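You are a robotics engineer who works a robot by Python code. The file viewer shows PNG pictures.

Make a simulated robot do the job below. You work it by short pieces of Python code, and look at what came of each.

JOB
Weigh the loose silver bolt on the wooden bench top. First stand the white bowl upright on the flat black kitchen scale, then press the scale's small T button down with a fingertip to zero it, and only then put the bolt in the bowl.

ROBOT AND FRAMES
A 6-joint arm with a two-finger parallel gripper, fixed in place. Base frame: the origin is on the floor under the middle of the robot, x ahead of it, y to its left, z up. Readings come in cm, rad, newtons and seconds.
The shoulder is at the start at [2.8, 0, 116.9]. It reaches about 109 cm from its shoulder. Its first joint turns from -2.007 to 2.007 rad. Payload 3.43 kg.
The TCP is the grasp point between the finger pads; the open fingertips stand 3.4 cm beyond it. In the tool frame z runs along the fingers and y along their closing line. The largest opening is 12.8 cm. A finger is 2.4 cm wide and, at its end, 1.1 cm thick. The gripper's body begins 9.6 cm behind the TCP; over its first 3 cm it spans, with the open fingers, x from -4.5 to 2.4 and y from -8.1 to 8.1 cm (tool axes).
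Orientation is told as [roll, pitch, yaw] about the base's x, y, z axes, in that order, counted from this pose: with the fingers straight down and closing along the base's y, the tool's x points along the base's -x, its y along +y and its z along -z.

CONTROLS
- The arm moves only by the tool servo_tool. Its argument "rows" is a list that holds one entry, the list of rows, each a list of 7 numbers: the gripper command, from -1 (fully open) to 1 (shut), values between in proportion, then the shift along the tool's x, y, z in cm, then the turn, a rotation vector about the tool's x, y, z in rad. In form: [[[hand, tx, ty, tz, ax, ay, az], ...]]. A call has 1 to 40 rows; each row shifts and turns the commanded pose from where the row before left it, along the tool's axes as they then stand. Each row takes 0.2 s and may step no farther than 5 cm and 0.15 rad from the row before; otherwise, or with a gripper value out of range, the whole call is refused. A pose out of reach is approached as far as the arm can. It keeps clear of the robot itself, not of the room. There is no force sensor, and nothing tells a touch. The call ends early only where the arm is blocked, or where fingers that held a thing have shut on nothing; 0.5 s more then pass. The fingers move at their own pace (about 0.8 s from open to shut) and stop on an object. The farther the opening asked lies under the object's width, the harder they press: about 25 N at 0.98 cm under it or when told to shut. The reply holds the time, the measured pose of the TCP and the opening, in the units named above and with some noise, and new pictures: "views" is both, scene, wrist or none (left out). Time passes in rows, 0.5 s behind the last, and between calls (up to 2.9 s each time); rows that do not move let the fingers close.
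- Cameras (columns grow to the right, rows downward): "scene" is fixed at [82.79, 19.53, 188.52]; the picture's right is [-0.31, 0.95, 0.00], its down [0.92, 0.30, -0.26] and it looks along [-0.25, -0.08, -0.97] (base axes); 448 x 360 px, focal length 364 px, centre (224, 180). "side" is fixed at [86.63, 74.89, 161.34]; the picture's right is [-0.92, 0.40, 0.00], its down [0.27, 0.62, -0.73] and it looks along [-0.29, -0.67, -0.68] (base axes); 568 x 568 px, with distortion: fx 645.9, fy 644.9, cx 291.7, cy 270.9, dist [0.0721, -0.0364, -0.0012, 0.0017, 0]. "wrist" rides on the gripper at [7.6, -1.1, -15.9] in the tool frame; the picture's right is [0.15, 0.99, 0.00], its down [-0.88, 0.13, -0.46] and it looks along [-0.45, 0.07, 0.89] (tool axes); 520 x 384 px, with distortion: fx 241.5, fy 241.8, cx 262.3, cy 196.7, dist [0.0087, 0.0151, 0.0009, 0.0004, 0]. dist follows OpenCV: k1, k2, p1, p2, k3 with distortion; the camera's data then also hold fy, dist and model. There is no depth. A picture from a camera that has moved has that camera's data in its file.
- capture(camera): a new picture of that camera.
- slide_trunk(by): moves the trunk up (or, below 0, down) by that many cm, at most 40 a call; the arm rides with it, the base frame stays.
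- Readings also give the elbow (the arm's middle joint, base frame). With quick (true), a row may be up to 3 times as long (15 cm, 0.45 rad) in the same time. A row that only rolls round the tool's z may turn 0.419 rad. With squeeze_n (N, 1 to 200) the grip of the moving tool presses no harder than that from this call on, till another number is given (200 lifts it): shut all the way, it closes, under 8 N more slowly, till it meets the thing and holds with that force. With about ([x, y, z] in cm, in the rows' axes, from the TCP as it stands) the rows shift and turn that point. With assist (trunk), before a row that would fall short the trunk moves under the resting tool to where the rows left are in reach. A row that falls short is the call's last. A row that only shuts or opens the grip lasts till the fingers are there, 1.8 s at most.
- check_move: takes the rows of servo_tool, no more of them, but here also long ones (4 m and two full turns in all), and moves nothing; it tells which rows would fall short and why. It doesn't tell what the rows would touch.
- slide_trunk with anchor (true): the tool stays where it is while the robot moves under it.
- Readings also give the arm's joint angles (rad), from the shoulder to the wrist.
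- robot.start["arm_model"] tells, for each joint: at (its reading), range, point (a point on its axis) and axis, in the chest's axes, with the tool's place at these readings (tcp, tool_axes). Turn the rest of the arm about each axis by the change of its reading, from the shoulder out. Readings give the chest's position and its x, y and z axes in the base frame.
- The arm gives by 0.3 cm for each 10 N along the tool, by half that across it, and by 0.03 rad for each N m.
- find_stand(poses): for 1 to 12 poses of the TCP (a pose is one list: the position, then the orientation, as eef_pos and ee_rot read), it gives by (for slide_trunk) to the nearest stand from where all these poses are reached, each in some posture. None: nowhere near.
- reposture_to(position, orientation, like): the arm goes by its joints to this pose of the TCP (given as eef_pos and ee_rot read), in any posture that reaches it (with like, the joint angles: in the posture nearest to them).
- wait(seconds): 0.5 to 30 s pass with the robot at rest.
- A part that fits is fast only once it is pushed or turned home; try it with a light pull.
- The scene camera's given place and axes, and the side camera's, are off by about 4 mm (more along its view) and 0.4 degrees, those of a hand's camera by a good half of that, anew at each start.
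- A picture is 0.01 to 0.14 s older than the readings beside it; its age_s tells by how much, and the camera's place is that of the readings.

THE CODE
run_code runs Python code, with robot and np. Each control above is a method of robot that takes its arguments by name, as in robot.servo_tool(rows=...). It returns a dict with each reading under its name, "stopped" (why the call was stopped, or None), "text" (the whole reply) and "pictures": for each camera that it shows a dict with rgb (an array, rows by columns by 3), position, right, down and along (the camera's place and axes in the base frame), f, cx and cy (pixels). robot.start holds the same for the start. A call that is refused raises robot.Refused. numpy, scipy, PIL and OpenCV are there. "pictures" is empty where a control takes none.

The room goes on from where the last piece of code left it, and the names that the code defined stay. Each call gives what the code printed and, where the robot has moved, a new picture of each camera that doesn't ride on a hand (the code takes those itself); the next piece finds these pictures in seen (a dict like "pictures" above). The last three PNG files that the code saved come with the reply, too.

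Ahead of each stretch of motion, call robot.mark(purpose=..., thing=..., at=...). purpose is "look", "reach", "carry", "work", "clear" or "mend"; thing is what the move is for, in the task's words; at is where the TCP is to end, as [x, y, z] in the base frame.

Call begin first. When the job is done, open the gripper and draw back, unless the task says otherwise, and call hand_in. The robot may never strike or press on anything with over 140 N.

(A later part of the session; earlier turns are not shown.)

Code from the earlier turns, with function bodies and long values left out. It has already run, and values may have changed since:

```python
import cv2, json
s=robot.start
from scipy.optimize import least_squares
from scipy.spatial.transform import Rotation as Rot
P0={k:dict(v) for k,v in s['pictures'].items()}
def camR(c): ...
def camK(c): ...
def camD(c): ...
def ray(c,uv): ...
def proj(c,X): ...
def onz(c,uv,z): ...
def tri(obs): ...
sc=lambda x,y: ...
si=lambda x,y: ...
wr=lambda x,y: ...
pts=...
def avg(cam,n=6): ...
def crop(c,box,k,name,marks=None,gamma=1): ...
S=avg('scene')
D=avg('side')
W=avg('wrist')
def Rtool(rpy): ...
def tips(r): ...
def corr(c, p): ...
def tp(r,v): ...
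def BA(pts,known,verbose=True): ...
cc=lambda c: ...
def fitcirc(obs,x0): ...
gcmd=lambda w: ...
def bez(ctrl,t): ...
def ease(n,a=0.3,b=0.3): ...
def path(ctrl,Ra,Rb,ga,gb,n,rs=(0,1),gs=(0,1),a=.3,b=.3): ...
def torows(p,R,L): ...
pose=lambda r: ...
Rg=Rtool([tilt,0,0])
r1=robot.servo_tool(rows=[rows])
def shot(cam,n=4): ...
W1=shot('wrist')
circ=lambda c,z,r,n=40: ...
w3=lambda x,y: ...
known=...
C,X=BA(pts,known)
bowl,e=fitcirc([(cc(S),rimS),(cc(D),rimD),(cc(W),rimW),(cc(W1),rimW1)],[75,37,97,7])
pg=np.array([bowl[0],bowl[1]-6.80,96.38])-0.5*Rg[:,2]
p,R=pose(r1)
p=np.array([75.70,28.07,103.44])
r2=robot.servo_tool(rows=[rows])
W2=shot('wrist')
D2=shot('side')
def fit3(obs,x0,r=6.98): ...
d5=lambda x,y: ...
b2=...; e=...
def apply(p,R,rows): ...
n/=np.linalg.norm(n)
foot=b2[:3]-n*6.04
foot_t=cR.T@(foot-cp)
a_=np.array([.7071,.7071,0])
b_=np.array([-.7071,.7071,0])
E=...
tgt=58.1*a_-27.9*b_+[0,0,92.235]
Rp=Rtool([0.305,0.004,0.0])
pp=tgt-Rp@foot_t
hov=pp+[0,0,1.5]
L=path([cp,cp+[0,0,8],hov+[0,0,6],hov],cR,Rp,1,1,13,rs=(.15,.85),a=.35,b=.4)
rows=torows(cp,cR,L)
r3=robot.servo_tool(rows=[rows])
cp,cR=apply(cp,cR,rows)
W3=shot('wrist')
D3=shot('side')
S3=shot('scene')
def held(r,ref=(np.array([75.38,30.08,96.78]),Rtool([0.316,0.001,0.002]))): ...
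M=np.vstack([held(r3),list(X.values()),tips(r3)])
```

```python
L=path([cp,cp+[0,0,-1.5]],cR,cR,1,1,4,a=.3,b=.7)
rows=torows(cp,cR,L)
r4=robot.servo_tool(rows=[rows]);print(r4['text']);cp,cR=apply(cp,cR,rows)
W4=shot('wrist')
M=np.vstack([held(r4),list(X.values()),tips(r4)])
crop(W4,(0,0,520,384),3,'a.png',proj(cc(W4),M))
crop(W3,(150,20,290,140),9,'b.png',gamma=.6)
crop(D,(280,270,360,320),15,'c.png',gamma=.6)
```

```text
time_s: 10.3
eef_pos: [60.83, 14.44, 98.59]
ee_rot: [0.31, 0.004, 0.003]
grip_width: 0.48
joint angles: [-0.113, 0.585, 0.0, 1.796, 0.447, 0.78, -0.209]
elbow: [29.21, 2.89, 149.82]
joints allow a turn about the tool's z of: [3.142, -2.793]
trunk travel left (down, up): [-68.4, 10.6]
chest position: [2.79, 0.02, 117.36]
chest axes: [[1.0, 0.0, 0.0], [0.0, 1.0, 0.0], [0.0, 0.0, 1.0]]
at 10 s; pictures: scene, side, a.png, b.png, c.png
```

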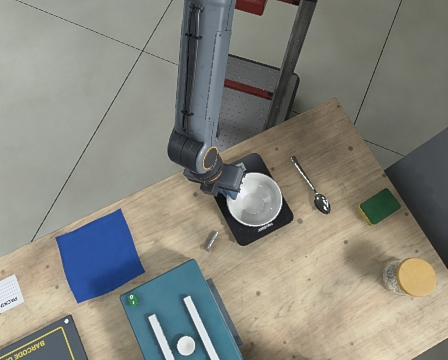

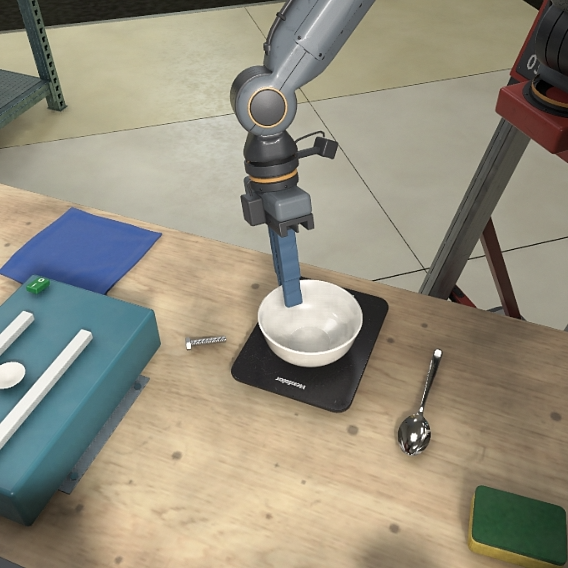

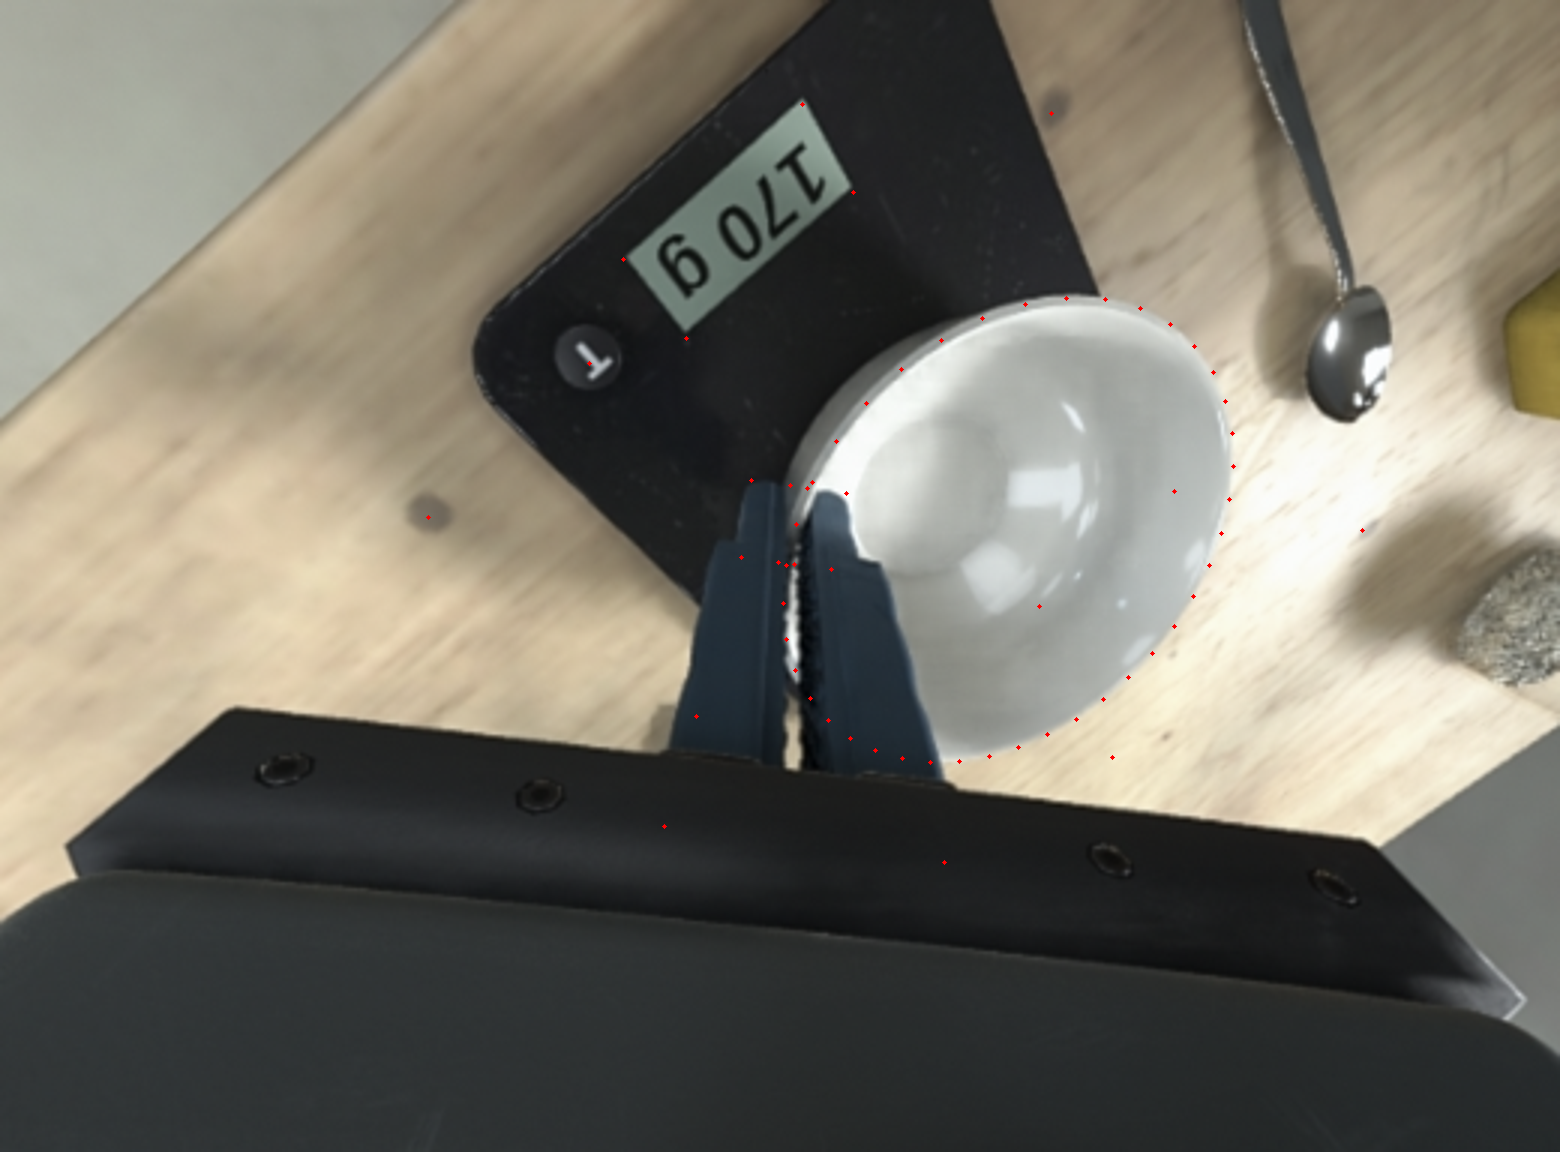

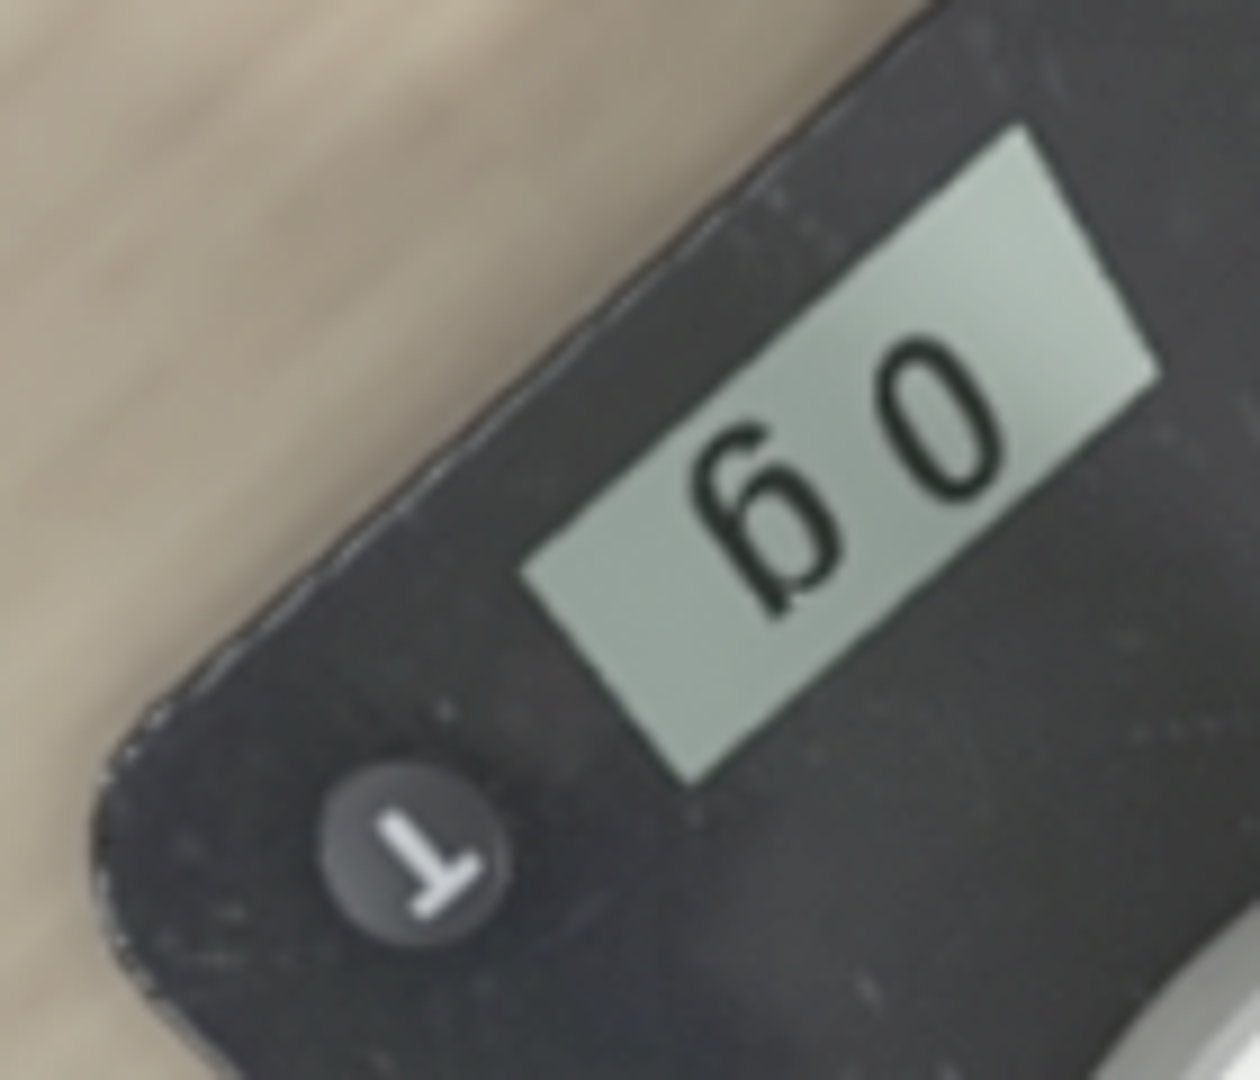

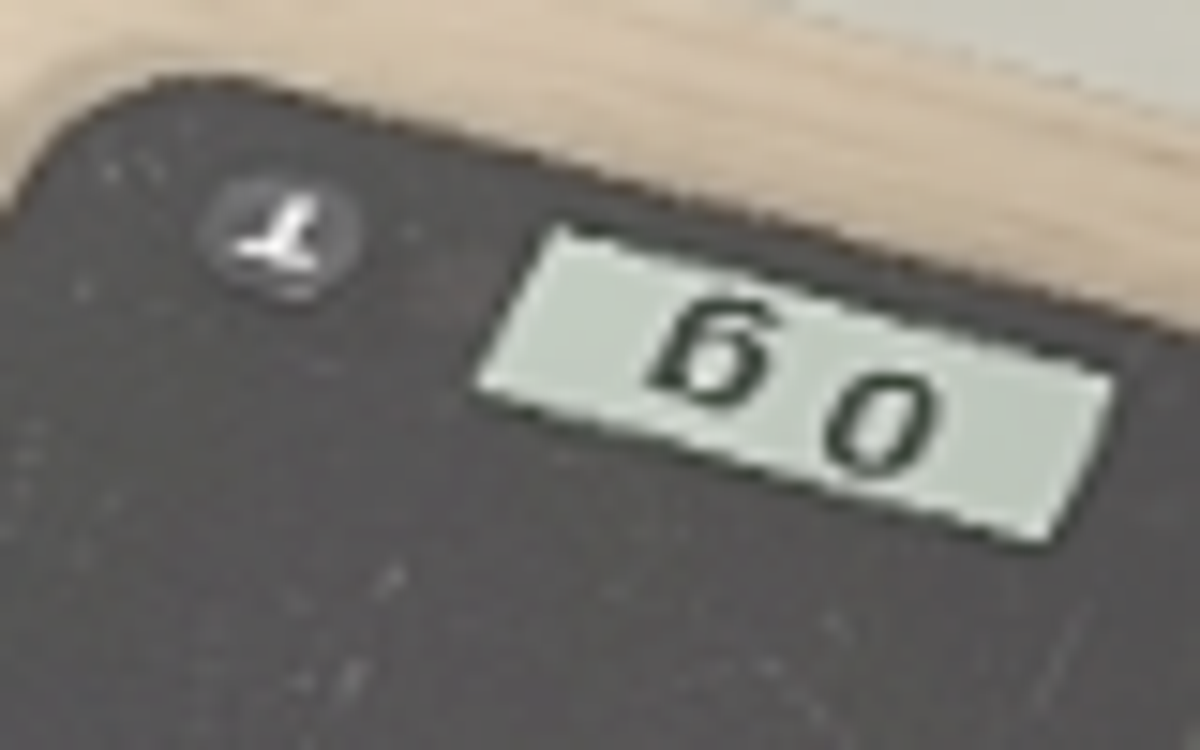

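```python
w9=lambda x,y:(150+x/9,20+y/9); d15=lambda x,y:(280+x/15,270+y/15)
pts['T']=[(S,sc(342,355)),(D,d15(281,236)),(W,wr(802,322)),(W3,w9(417,853)),(W4,w3(588.5,357))]
for k,d,u3,u4 in [('lcd1',(555,225),(517,572),(626,255)),('lcd2',(1117,376),(1021,119),(804,98)),('lcd3',(1049,543),(1162,374),(853,187)),('lcd4',(472,384),(691,789),(685,333))]:
    pts[k][1]=(D,d15(*d));pts[k]+=[(W3,w9(*u3)),(W4,w3(*u4))]
pts['knot1']+=[(W3,w3(437,494)),(W4,w3(429,513))]
pts['knot2']+=[(W3,w3(1031,109)),(W4,w3(1055,107))]
pts['knot6']+=[(W2,w3(1320,124))];pts['knot7']+=[(W2,w3(760,168))]
def BA2(pts,known,views):
    names=list(pts); X0=[tri(pts[k])[0] for k in names]
    idx={'scene':0,'side':6,'wrist':12};nv=len(views);o0=20+6*nv
    sig=np.r_[[.3,.3,.6],[.005]*3,[.3,.3,.6],[.005]*3,[.17,.17,.3],[.003]*3];sv=np.tile([.05]*3+[.002]*3,nv)
    def f(x):
        r=list(x[:18]/sig)+list(x[20:o0]/sv);cache={}
        def cam(c):
            if id(c) not in cache:
                j=idx[c['n']];p=x[j:j+6].copy()
                for i,v in enumerate(views):
                    if v is c or (i==0 and c is P0['wrist']): p+=x[20+6*i:26+6*i]
                cache[id(c)]=corr(c,p)
            return cache[id(c)]
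        for i,k in enumerate(names):
            Xk=x[o0+3*i:o0+3+3*i]
            for c,uv in pts[k]: r+=list((proj(cam(c),Xk)[0]-uv)/(0.3 if k[:3] in('kno','lcd','T') else 0.8))
            if k.startswith('knot'): r.append((Xk[2]-x[18])/0.02)
            if k.startswith('lcd'): r.append((Xk[2]-x[19])/0.02)
        for c,uv,Xk,sg in known: r+=list((proj(cam(c),Xk)[0]-uv)/sg)
        return np.array(r)
    o=least_squares(f,np.r_[np.zeros(18),90,92,np.zeros(6*nv),np.ravel(X0)]);x=o.x
    sd=np.sqrt(np.diag(np.linalg.inv(o.jac.T@o.jac)))
    print('cost',o.cost,len(o.fun)-len(x),'bench',x[18],sd[18],'scale',x[19],sd[19])
    C={n:x[j:j+6] for n,j in idx.items()};X={k:x[o0+3*i:o0+3+3*i] for i,k in enumerate(names)}
    for n in C: print(n,np.round(C[n][:3],2),np.round(np.degrees(C[n][3:]),2))
    for i,k in enumerate(names):
        if k[:3] not in('kno','lcd'): print(k,np.round(X[k],2),np.round(sd[o0+3*i:o0+3+3*i],2))
    return C,X
C,X=BA2(pts,known,[W,W1,W2,W3,W4])
print(np.linalg.norm(onz(cc(W3),w9(320,853),92.4)-onz(cc(W3),w9(513,853),92.4)),cp)
```

```text
cost 32.06471033485692 100 bench 90.35493878197221 0.09006365499995296 scale 92.20660443387527 0.0851656120270969
scene [ 0.19 -0.4   0.27] [-0.47 -0.26  0.22]
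side [-0.09 -0.07  0.41] [-0.14  0.04 -0.06]
wrist [-0.1  -0.05  0.13] [-0.03 -0.04  0.05]
T [57.32  9.93 92.32] [0.05 0.05 0.09]
bolthead [76.07 13.6  91.42] [0.08 0.11 0.22]
bolttip [70.83 14.53 91.01] [0.07 0.11 0.25]
bowlbottom [75.48 37.24 91.05] [0.08 0.09 0.16]
1.7943916891227583 [60.90036366 14.470348   98.64894092]
at 10 s; pictures: none, as the robot has not moved
```

```python
cp=np.array([60.85,14.38,98.58]);cR=Rtool([0.307,0.003,0.002])
Rv=Rtool([0,0,0])
def tippath(ctrl,*a,**k): return [(q-3.4*Q[:,2],Q,g) for q,Q,g in path(ctrl,*a,**k)]
t0=cp+3.4*cR[:,2];t1=t0-3.6*cR[:,2]
th=np.array([57.32,9.93,93.9])
g1=gcmd(2.4)
LA=tippath([t0,t1],cR,cR,g1,g1,3,a=.7,b=0)
LB=tippath([t1,t1-4.5*cR[:,2],th+[0,0,9.5],th],cR,Rv,g1,1,9,rs=(0,.8),gs=(.15,.6),a=0,b=.4)
bc=np.array([60.8,21.25])
prof=np.array([[6.98,98.3],[6.64,96.95],[6.28,95.95],[5.93,94.95],[5.35,93.95]])
for q,Q,g in LA+LB:
    w=2.4/2
    F=np.array([q+Q@[x,sg*(w+t),z] for sg in(-1,1) for z,ts in((3.4,(0,1.1)),(2,(0,1.1)),(0.5,(0,1.7)),(-1,(0,1.9))) for t in ts for x in(-1.2,0,1.2)])
    rz=np.c_[np.linalg.norm(F[:,:2]-bc,axis=1),F[:,2]]
    print(np.round(q,1),np.round(q+3.4*Q[:,2],1),round(g,2),np.min(np.linalg.norm(rz[:,None]-prof,axis=2)).round(2))
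rowsA=[[g1,0,0,0,0,0,0]]+torows(cp,cR,LA)
rowsB=torows(*LA[-1][:2],LB)
print(np.linalg.norm(np.array(rowsA+rowsB)[:,1:4],axis=1).round(1))
print(robot.check_move(rows=[rowsA+rowsB])['text'])
```

```text
[60.9 14.2 99.1] [60.8 15.2 95.9] 0.62 0.95
[ 60.9  13.8 100.5] [60.8 14.8 97.3] 0.62 0.96
[ 60.9  13.3 102. ] [60.9 14.3 98.8] 0.62 1.1
[ 60.7  12.8 103.6] [ 60.7  13.7 100.3] 0.62 2.37
[ 60.   11.9 104.8] [ 60.   12.6 101.5] 0.72 3.46
[ 58.9  10.9 104.7] [ 58.9  11.4 101.4] 0.82 3.48
[ 58.1  10.3 103.5] [ 58.1  10.7 100.1] 0.93 2.49
[ 57.7  10.1 101.9] [57.7 10.3 98.5] 1.0 1.95
[ 57.5  10.  100.2] [57.5 10.  96.8] 1.0 2.17
[57.3 10.  98.7] [57.3 10.  95.3] 1.0 1.72
[57.3  9.9 97.7] [57.3  9.9 94.3] 1.0 1.59
[57.3  9.9 97.3] [57.3  9.9 93.9] 1.0 1.55
[0.  0.6 1.4 1.6 1.7 1.6 1.5 1.6 1.7 1.7 1.5 1.  0.4]
every row is in reach
at 10 s; pictures: scene, side
```

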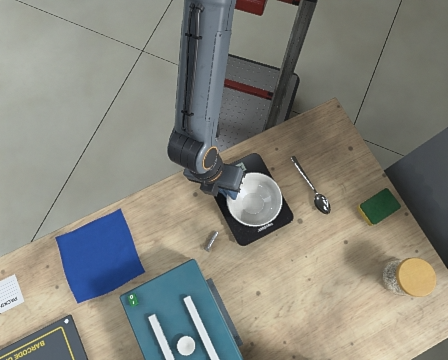

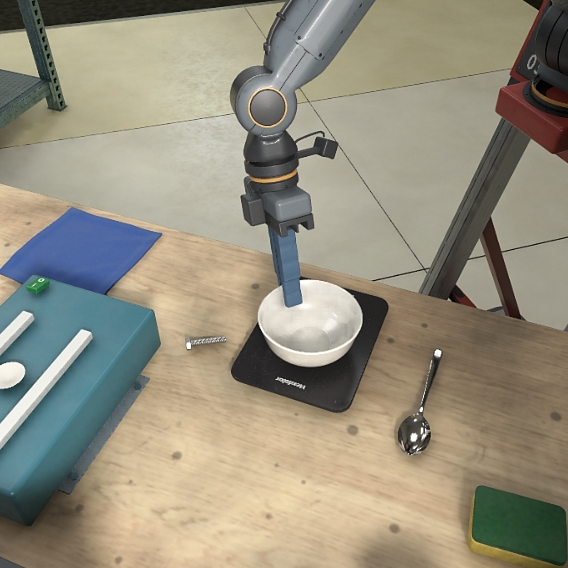

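```python
t1=t0-5.0*cR[:,2]
LA=tippath([t0,t1],cR,cR,g1,g1,4,a=.5,b=.3)
LB=tippath([t1,t1+[-1.5,-2.2,1.2],th+[0,0,7],th],cR,Rv,g1,1,7,rs=(0,.85),gs=(.05,.5),a=.25,b=.45)
rowsA=[[g1,0,0,0,0,0,0]]+torows(cp,cR,LA);rowsB=torows(*LA[-1][:2],LB)
print(np.round([q+3.4*Q[:,2] for q,Q,g in LB],1))
robot.mark(purpose='clear',thing='white bowl',at=[float(v) for v in LA[-1][0]])
r5=robot.servo_tool(rows=[rowsA]);cp,cR=apply(cp,cR,rowsA);print(r5['stopped'],r5['eef_pos'],r5['grip_width'])
if r5['stopped'] is None:
    robot.mark(purpose='reach',thing="scale's T button",at=[float(v) for v in LB[-1][0]])
    r5=robot.servo_tool(rows=[rowsB]);cp,cR=apply(cp,cR,rowsB);print(r5['text'],cp)
W5=shot('wrist');D5=shot('side')
M=np.vstack([list(X.values()),tips(r5)])
crop(W5,(0,0,520,384),3,'a.png',proj(cc(W5),M))
crop(D5,(240,220,380,380),7,'b.png',proj(cc(D5),M))
print(W5['position']-Rv@[7.6,-1.1,-15.9])
```

```text
[[ 60.4  13.2 100.4]
 [ 59.2  11.8 100.6]
 [ 58.1  10.7  99.4]
 [ 57.6  10.2  97.6]
 [ 57.4  10.   95.7]
 [ 57.3   9.9  94.4]
 [ 57.3   9.9  93.9]]
None [60.8, 12.92, 103.43] 2.41
time_s: 14.0
eef_pos: [57.42, 10.03, 97.33]
ee_rot: [-0.004, 0.004, 0.001]
grip_width: 0.0
joint angles: [-0.182, 0.534, 0.0, 1.89, -0.005, 0.721, 0.185]
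elbow: [27.26, 4.38, 151.01]
joints allow a turn about the tool's z of: [2.793, -3.142]
trunk travel left (down, up): [-68.4, 10.6]
chest position: [2.78, 0.02, 117.36]
chest axes: [[1.0, 0.0, 0.0], [0.0, 1.0, 0.0], [0.0, 0.0, 1.0]] [57.32  9.93 97.3 ]
[57.38  9.91 97.48]
at 14 s; pictures: scene, side, a.png, b.png
```

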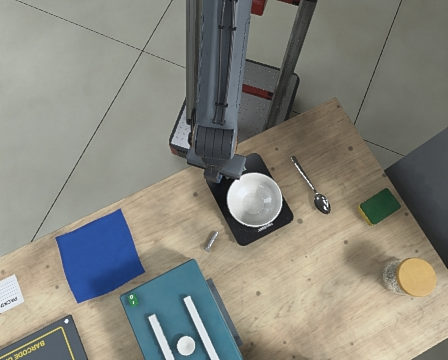

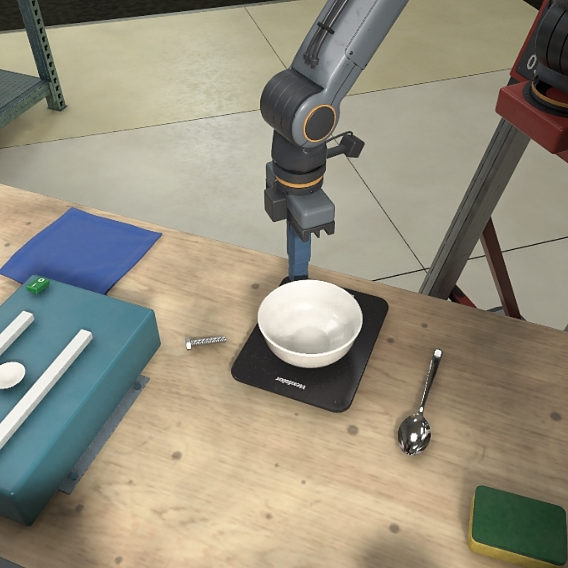

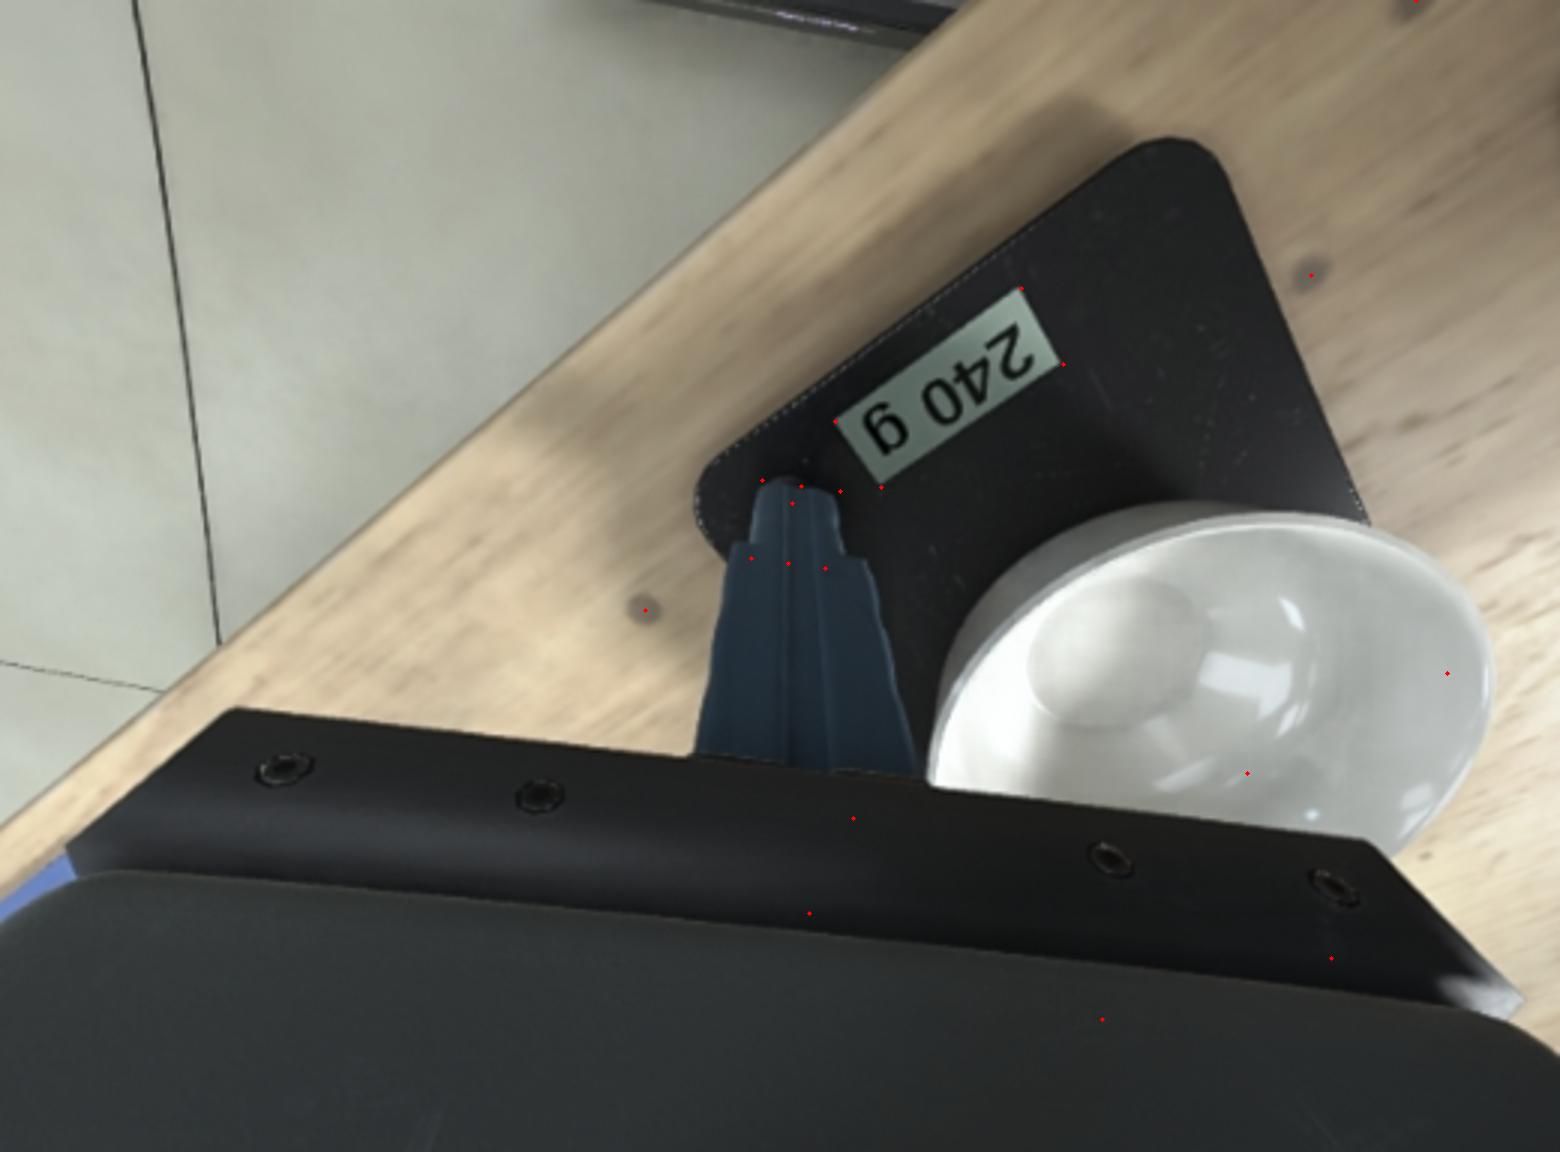

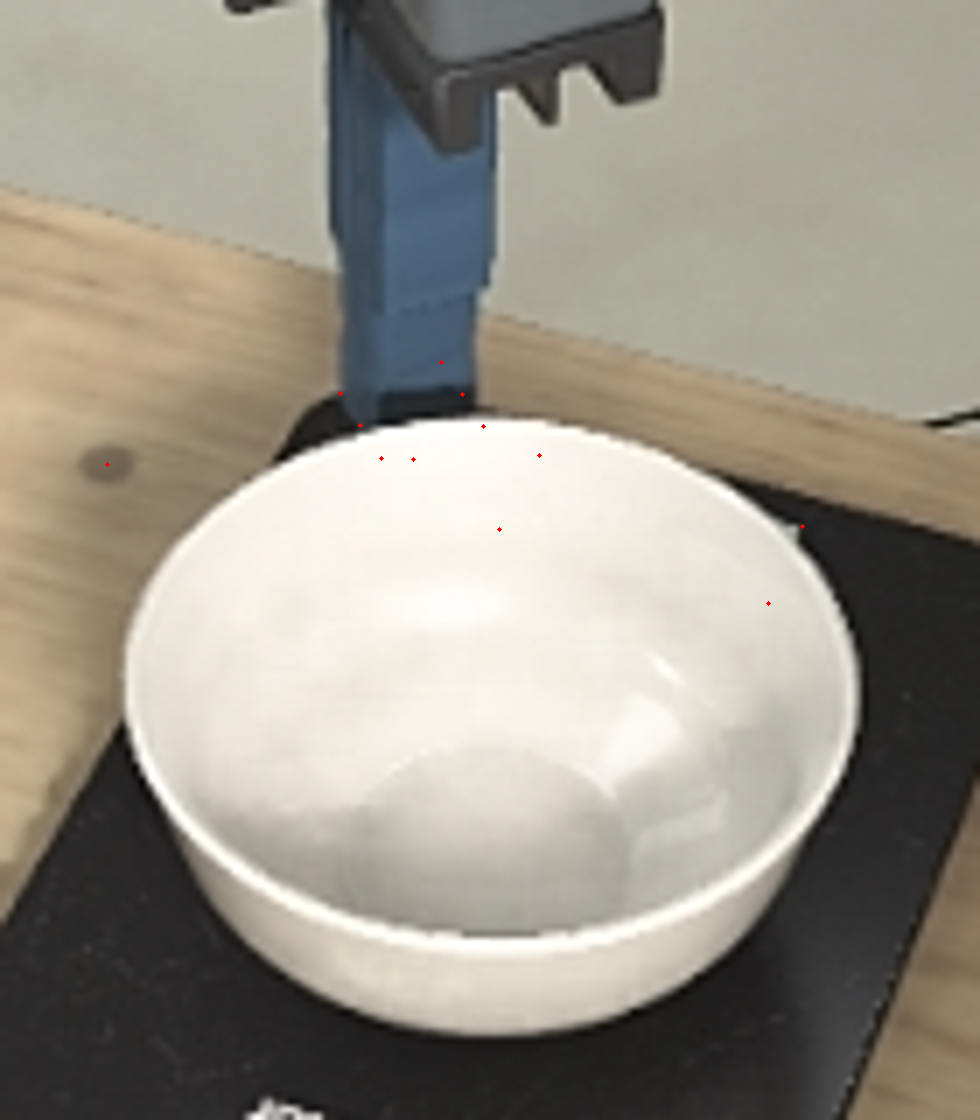

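```python
cp=np.array([57.37,9.95,97.36])
pr=np.array([57.32,9.93,95.48])
rows=torows(cp,cR,path([cp,pr],cR,cR,1,1,4,a=.3,b=.7))
robot.mark(purpose='work',thing="scale's T button",at=[float(v) for v in pr])
r6=robot.servo_tool(rows=[rows],views='wrist');cp,cR=apply(cp,cR,rows);print(r6['text'])
W6=shot('wrist')
crop(r6['pictures']['wrist'],(200,60,400,220),5,'a.png')
crop(W6,(200,60,400,220),5,'b.png',proj(cc(W6),list(X.values())))
print(W6['position']-Rv@[7.6,-1.1,-15.9])
```

```text
time_s: 14.9
eef_pos: [57.25, 10.08, 95.53]
ee_rot: [-0.004, 0.004, 0.001]
grip_width: 0.0
joint angles: [-0.182, 0.56, 0.0, 1.897, -0.003, 0.688, 0.183]
elbow: [28.15, 4.68, 150.23]
joints allow a turn about the tool's z of: [2.793, -3.142]
trunk travel left (down, up): [-68.4, 10.6]
chest position: [2.77, 0.03, 117.36]
chest axes: [[1.0, 0.0001, 0.0001], [-0.0001, 1.0, -0.0001], [-0.0001, 0.0001, 1.0]]
[57.21  9.94 95.83]
at 15 s; pictures: scene, side, a.png, b.png
```

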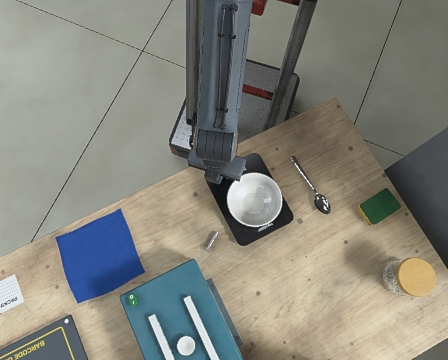

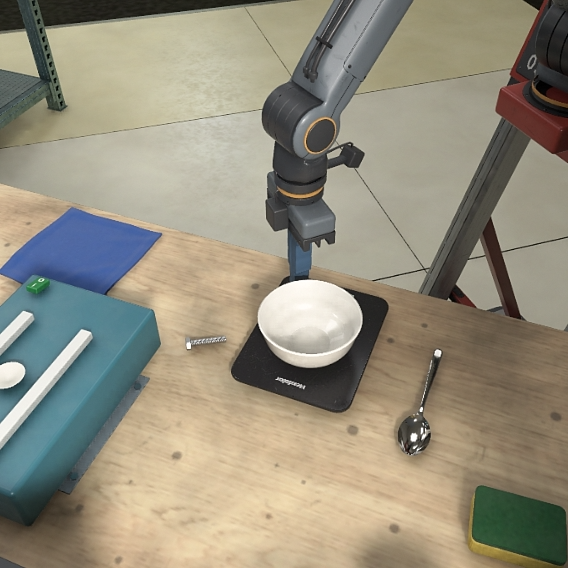

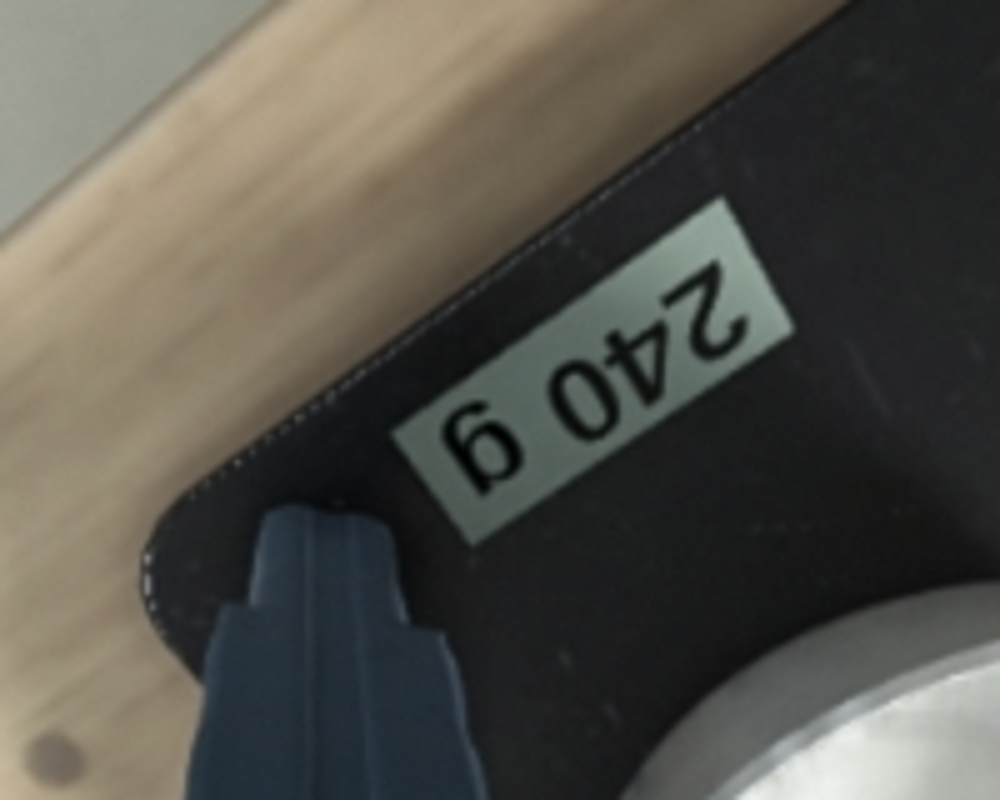

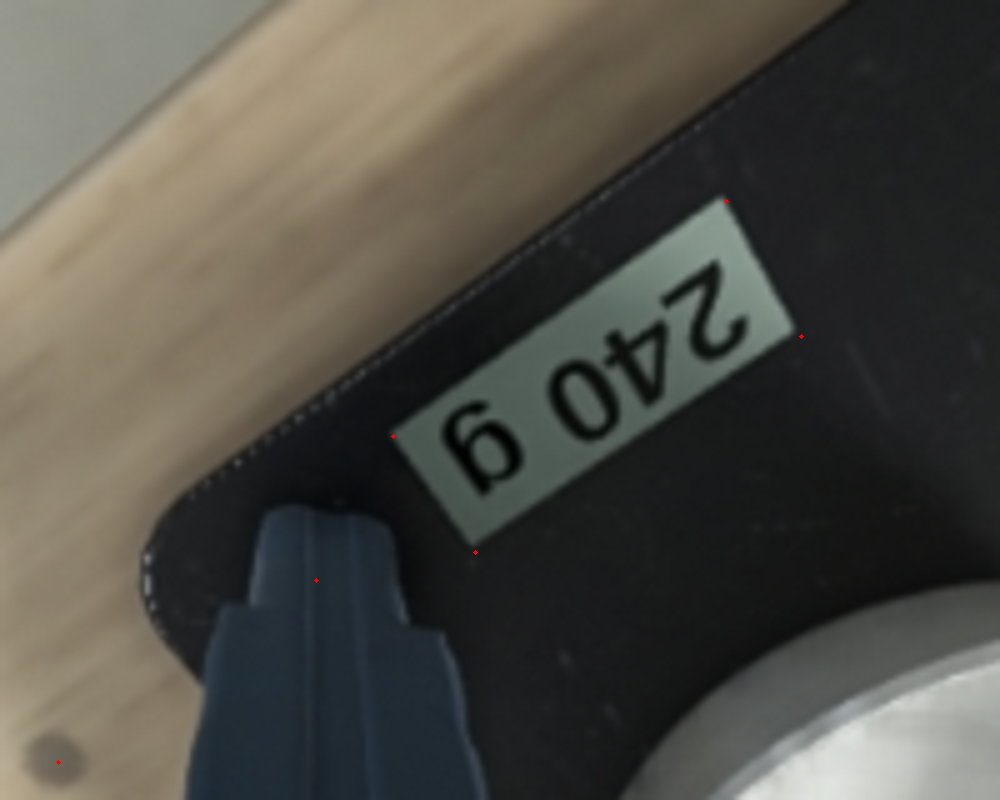

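```python
am=s['arm_model']
def fk(r):
    q=np.array(r['joint angles'])-am['at'];p=np.array(am['tcp'],float)
    for i in range(6,-1,-1):
        ax=np.array(am['axis'][i]);o=np.array(am['point'][i])
        if np.linalg.norm(ax)>0: p=o+Rot.from_rotvec(ax*q[i]).apply(p-o)
    return np.array(r['chest position'])+np.array(r['chest axes']).T@p
for r in (s,r1,r2,r3,r4,r5,r6): print(np.round(fk(r),2),r['eef_pos'],np.round(r['eef_pos']-fk(r),2))
def lcd(c):
    im=c['rgb'].astype(float)[:,:,1]
    from scipy.ndimage import map_coordinates
    q=proj(cc(c),[X['lcd%d'%i] for i in(1,2,3,4)]);ctr=q.mean(0)
    for it in range(3):
        Ls=[]
        for i in range(4):
            a,b=q[i],q[(i+1)%4];d=(b-a)/np.linalg.norm(b-a);n=np.array([d[1],-d[0]]);n*=np.sign(n@(a-ctr));Pp=[]
            for t in np.linspace(.12,.88,30):
                o=a+t*(b-a);ss=np.linspace(-1.8,1.8,37);Q=o+ss[:,None]*n
                v=map_coordinates(im,[Q[:,1]-.5,Q[:,0]-.5],order=3);g=np.clip(-np.gradient(v),0,None)**2
                Pp.append(o+n*(g@ss)/g.sum())
            Pp=np.array(Pp);m=Pp.mean(0);nn=np.linalg.svd(Pp-m)[2][1];Ls.append(np.r_[nn,-nn@m])
        q=np.array([(lambda h:h[:2]/h[2])(np.cross(Ls[i-1],Ls[i])) for i in range(4)])
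    return q
def locate(c,ref):
    q=lcd(c);XX=[X['lcd%d'%i] for i in(1,2,3,4)];c0=cc(ref)
    o=least_squares(lambda d:(proj(dict(c0,position=c0['position']+d),XX)-q).ravel(),np.zeros(3));return o.x.round(3),o.fun.round(2)
print(locate(W5,W5));print(locate(W6,W5))
D6=shot('side')
g5=cv2.cvtColor(D5['rgb'],cv2.COLOR_RGB2GRAY);g6=cv2.cvtColor(D6['rgb'],cv2.COLOR_RGB2GRAY)
Xp=tp(r5,[0,7,-11.5]);u=proj(cc(D5),Xp).astype(np.float32);u2=proj(cc(D5),Xp+[-.05,-.02,-1.88]).astype(np.float32)
v,st,_=cv2.calcOpticalFlowPyrLK(g5,g6,u[None],u2[None].copy(),winSize=(15,15),maxLevel=0,flags=cv2.OPTFLOW_USE_INITIAL_FLOW)
print(u,u2-u,v-u)
```

```text
[ 54.4  -16.15 119.03] [54.45, -16.2, 119.33] [ 0.05 -0.05  0.3 ]
[ 75.76  28.02 103.13] [75.69, 28.13, 103.48] [-0.07  0.11  0.35]
[75.31 30.1  96.38] [75.33, 30.08, 96.75] [ 0.02 -0.02  0.37]
[60.99 14.21 99.71] [60.86, 14.26, 100.06] [-0.13  0.05  0.35]
[60.86 14.29 98.22] [60.83, 14.44, 98.59] [-0.03  0.15  0.37]
[57.41  9.99 96.99] [57.42, 10.03, 97.33] [0.01 0.04 0.34]
[57.3  10.02 95.34] [57.25, 10.08, 95.53] [-0.05  0.06  0.19]
(array([0.   , 0.042, 0.102]), array([-0.09, -0.44, -0.06,  0.18,  0.18,  0.16, -0.03,  0.09]))
(array([-0.131,  0.101, -1.544]), array([-0.1 , -0.46, -0.09,  0.12,  0.18,  0.24,  0.01,  0.09]))
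[[321.52988 229.20076]] [[-0.1609497 11.0473175]] [[[0.82891846 9.653595  ]]]
at 15 s; pictures: none, as the robot has not moved
```

```python
c=robot.capture(camera='wrist');print(c['text'],c['pictures']['wrist']['position'])
crop(c['pictures']['wrist'],(200,60,400,220),5,'a.png',gamma=.6)
```

```text
taken [ 49.61   8.84 111.73]
at 15 s; pictures: a.png
```

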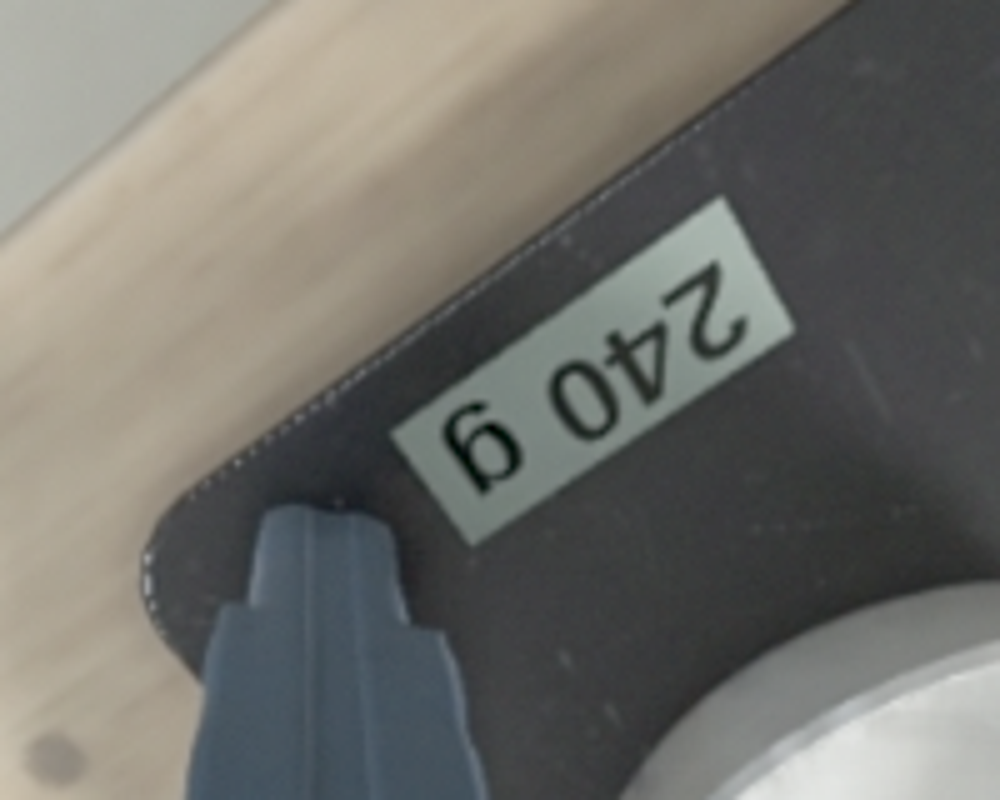

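```python
lo=cp+[0,0,-.15];up=cp+[0,0,3.0]
L=[(lo,cR,1),(lo,cR,1)]+path([lo,up],cR,cR,1,1,4,a=.5,b=.4)
rows=torows(cp,cR,L)
robot.mark(purpose='work',thing="scale's T button",at=[float(v) for v in up])
r7=robot.servo_tool(rows=[rows],views='wrist');cp,cR=apply(cp,cR,rows);print(r7['text'],cp,fk(r7))
W7=shot('wrist')
crop(W7,(200,60,520,300),4,'b.png')
print(locate(W7,W5))
```

```text
time_s: 16.3
eef_pos: [57.27, 9.88, 98.32]
ee_rot: [-0.004, 0.002, 0.001]
grip_width: 0.0
joint angles: [-0.18, 0.517, 0.0, 1.892, -0.005, 0.738, 0.182]
elbow: [27.27, 4.62, 151.16]
joints allow a turn about the tool's z of: [2.793, -3.142]
trunk travel left (down, up): [-68.4, 10.6]
chest position: [2.79, 0.02, 117.36]
chest axes: [[1.0, -0.0002, 0.0], [0.0002, 1.0, 0.0], [0.0, 0.0, 1.0]] [57.32  9.93 98.48] [57.24231912  9.82996826 97.87265737]
(array([-0.076, -0.017,  1.094]), array([-0.08, -0.39, -0.06,  0.15,  0.15,  0.13, -0.01,  0.1 ]))
at 16 s; pictures: scene, side, b.png
```

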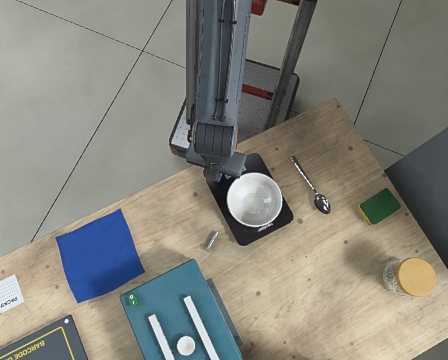

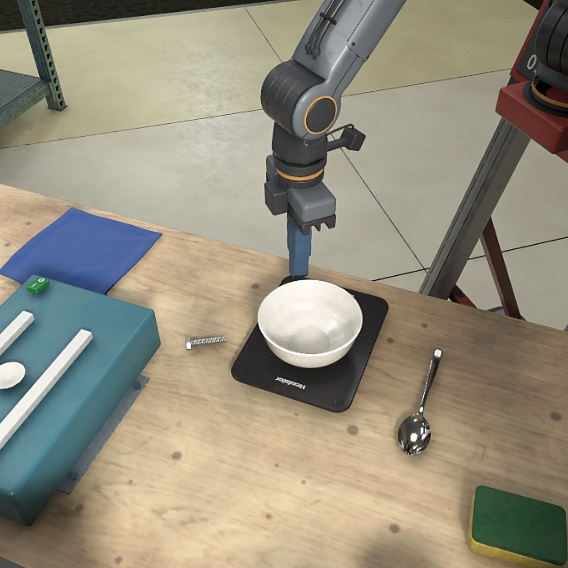

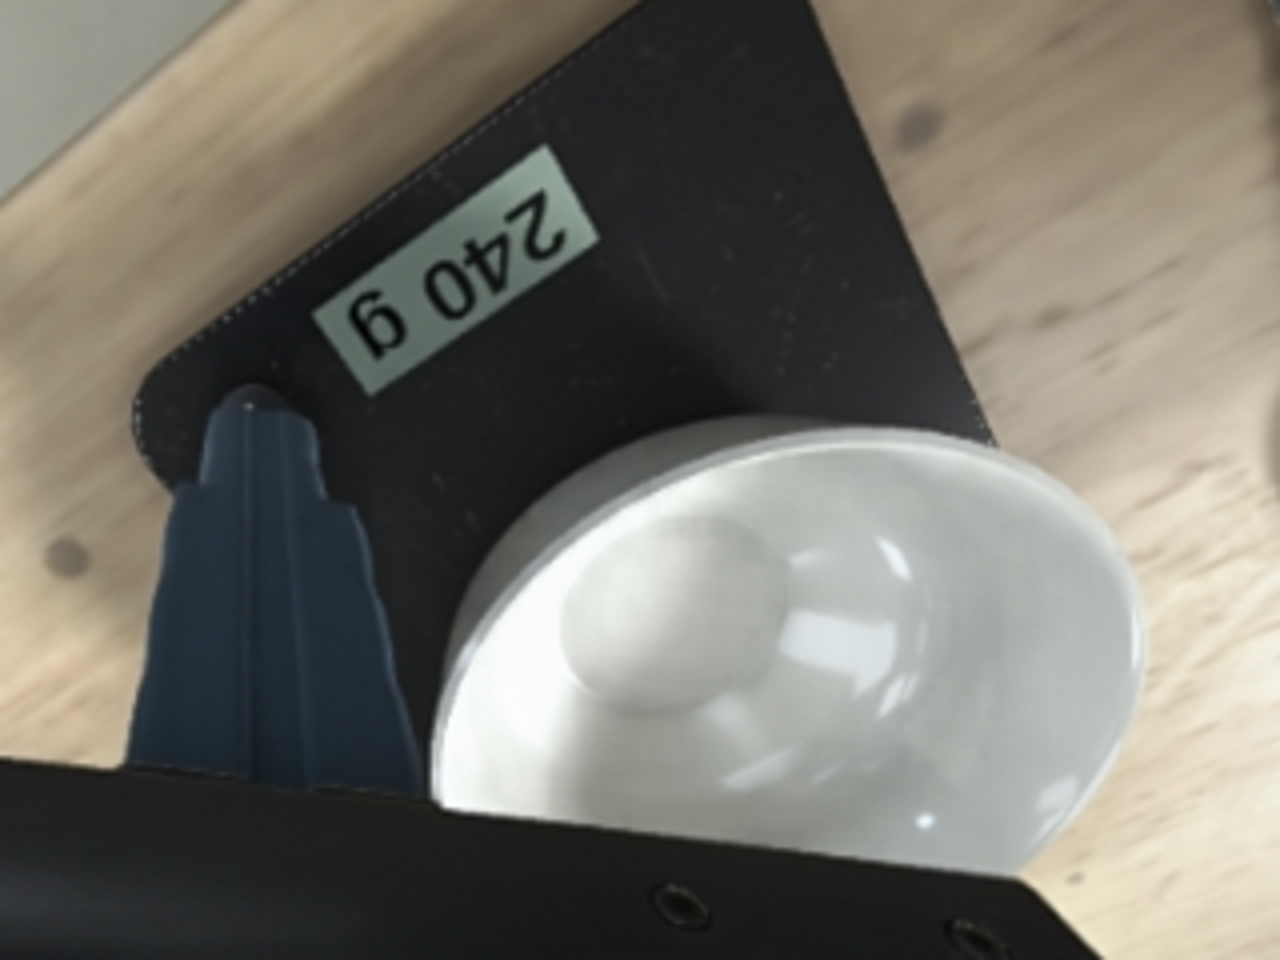

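```python
r8=robot.wait(seconds=1.0);print(r8['text'])
W8=shot('wrist')
crop(W8,(200,60,400,220),5,'b.png',gamma=.6)
print(locate(W8,W5))
```

```text
time_s: 17.3
eef_pos: [57.26, 9.9, 98.27]
ee_rot: [-0.004, 0.004, 0.001]
grip_width: 0.0
joint angles: [-0.18, 0.517, 0.0, 1.89, -0.005, 0.738, 0.183]
elbow: [27.27, 4.62, 151.16]
trunk travel left (down, up): [-68.4, 10.6]
chest position: [2.79, 0.03, 117.36]
chest axes: [[1.0, 0.0, 0.0], [0.0, 1.0, 0.0], [0.0, 0.0, 1.0]]
(array([-0.093, -0.006,  1.052]), array([-0.1 , -0.39, -0.02,  0.14,  0.13,  0.18, -0.02,  0.05]))
at 17 s; pictures: scene, side, b.png
```

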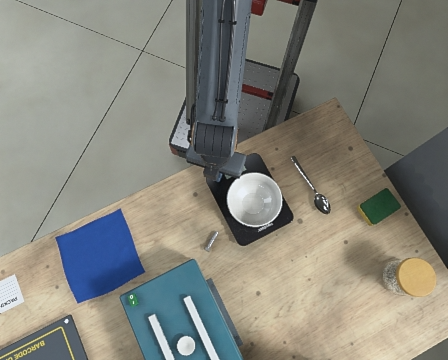

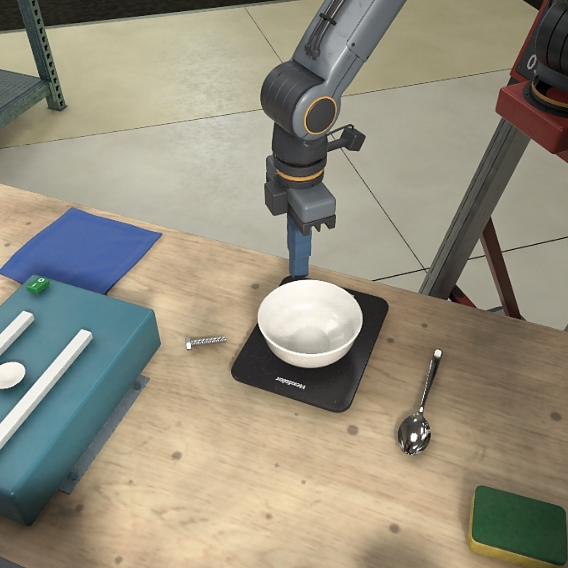

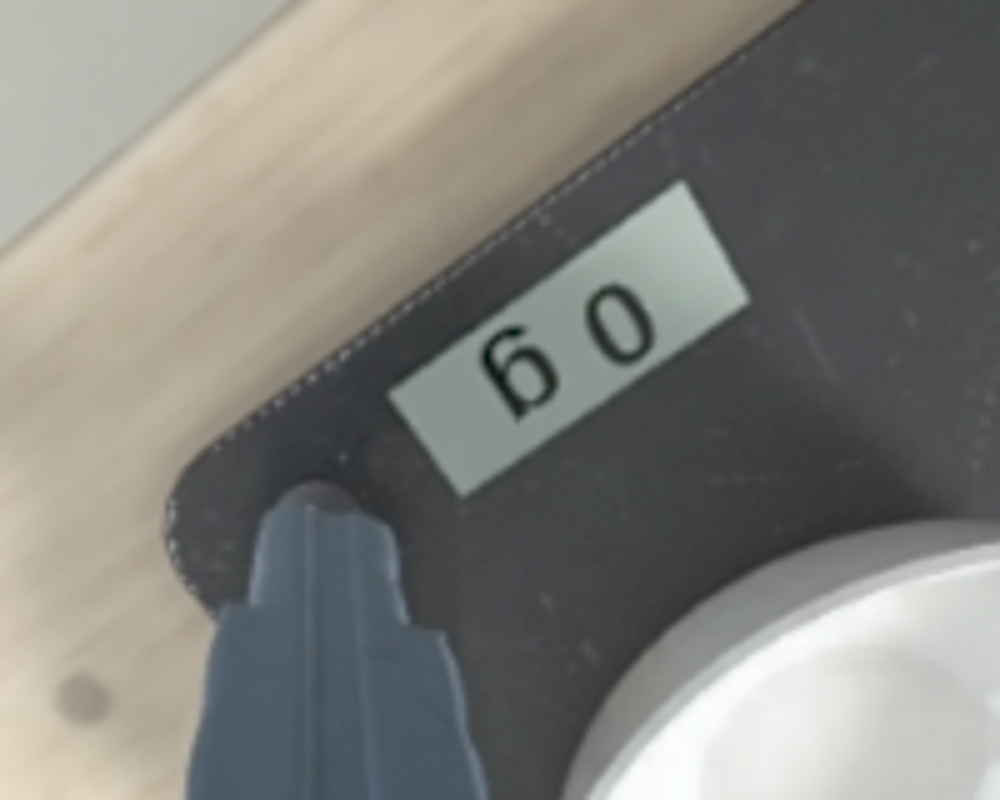

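```python
cp=np.array([57.3,9.92,98.36]);cR=Rtool([-0.003,0.003,0.001])
bd=X['bolthead']-X['bolttip'];bd[2]=0;bd/=np.linalg.norm(bd);yaw=np.arctan2(bd[1],bd[0])
bg=X['bolttip']+3.0*bd;bg[2]=90.36+3.4+0.15
Rb=Rtool([0,0,yaw]);pre=bg+[0,0,3.5];g2=gcmd(3.6)
L=path([cp,cp+[6,-1.5,3.5],pre+[-1.5,-1.5,5],pre],cR,Rb,1,g2,9,rs=(.1,.9),gs=(.3,.8),a=.35,b=.45)
rows=torows(cp,cR,L);print(np.round([np.r_[l[0],np.linalg.norm(l[0][:2]-bc)-7] for l in L],1),yaw,bg)
robot.mark(purpose='reach',thing='silver bolt',at=[float(v) for v in bg])
r9=robot.servo_tool(rows=[rows]);cp,cR=apply(cp,cR,rows);print(r9['text'],cp,fk(r9))
W9=shot('wrist');D9=shot('side');S9=shot('scene')
M=np.vstack([list(X.values()),tips(r9)-[0,0,3.5]])
crop(W9,(0,0,520,384),3,'a.png',proj(cc(W9),M))
crop(W9,(220,110,320,210),10,'c.png')
crop(D9,(160,270,380,380),6,'b.png',proj(cc(D9),M))
```

```text
[[ 57.9   9.8  98.7   4.8]
 [ 59.8   9.6  99.6   4.7]
 [ 62.5   9.7 100.5   4.6]
 [ 65.4  10.3 101.    4.9]
 [ 68.2  11.2 101.    5.5]
 [ 70.9  12.3 100.4   6.5]
 [ 72.7  13.2  99.2   7.4]
 [ 73.6  13.8  97.9   7.8]
 [ 73.8  14.   97.4   7.9]] -0.174351759185684 [73.78398419 14.0070385  93.91      ]
time_s: 19.6
eef_pos: [73.82, 13.88, 97.46]
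ee_rot: [0.0, -0.003, -0.174]
grip_width: 3.55
joint angles: [-0.194, 0.864, 0.0, 1.271, 0.0, 1.005, 0.368]
elbow: [36.38, 6.59, 140.98]
joints allow a turn about the tool's z of: [2.618, -3.316]
trunk travel left (down, up): [-68.4, 10.6]
chest position: [2.78, 0.02, 117.36]
chest axes: [[1.0, 0.0, 0.0], [0.0, 1.0, 0.0], [0.0, 0.0, 1.0]] [73.78398419 14.0070385  97.41      ] [73.750574   13.95998392 97.03081865]
at 20 s; pictures: scene, side, a.png, c.png, b.png
```

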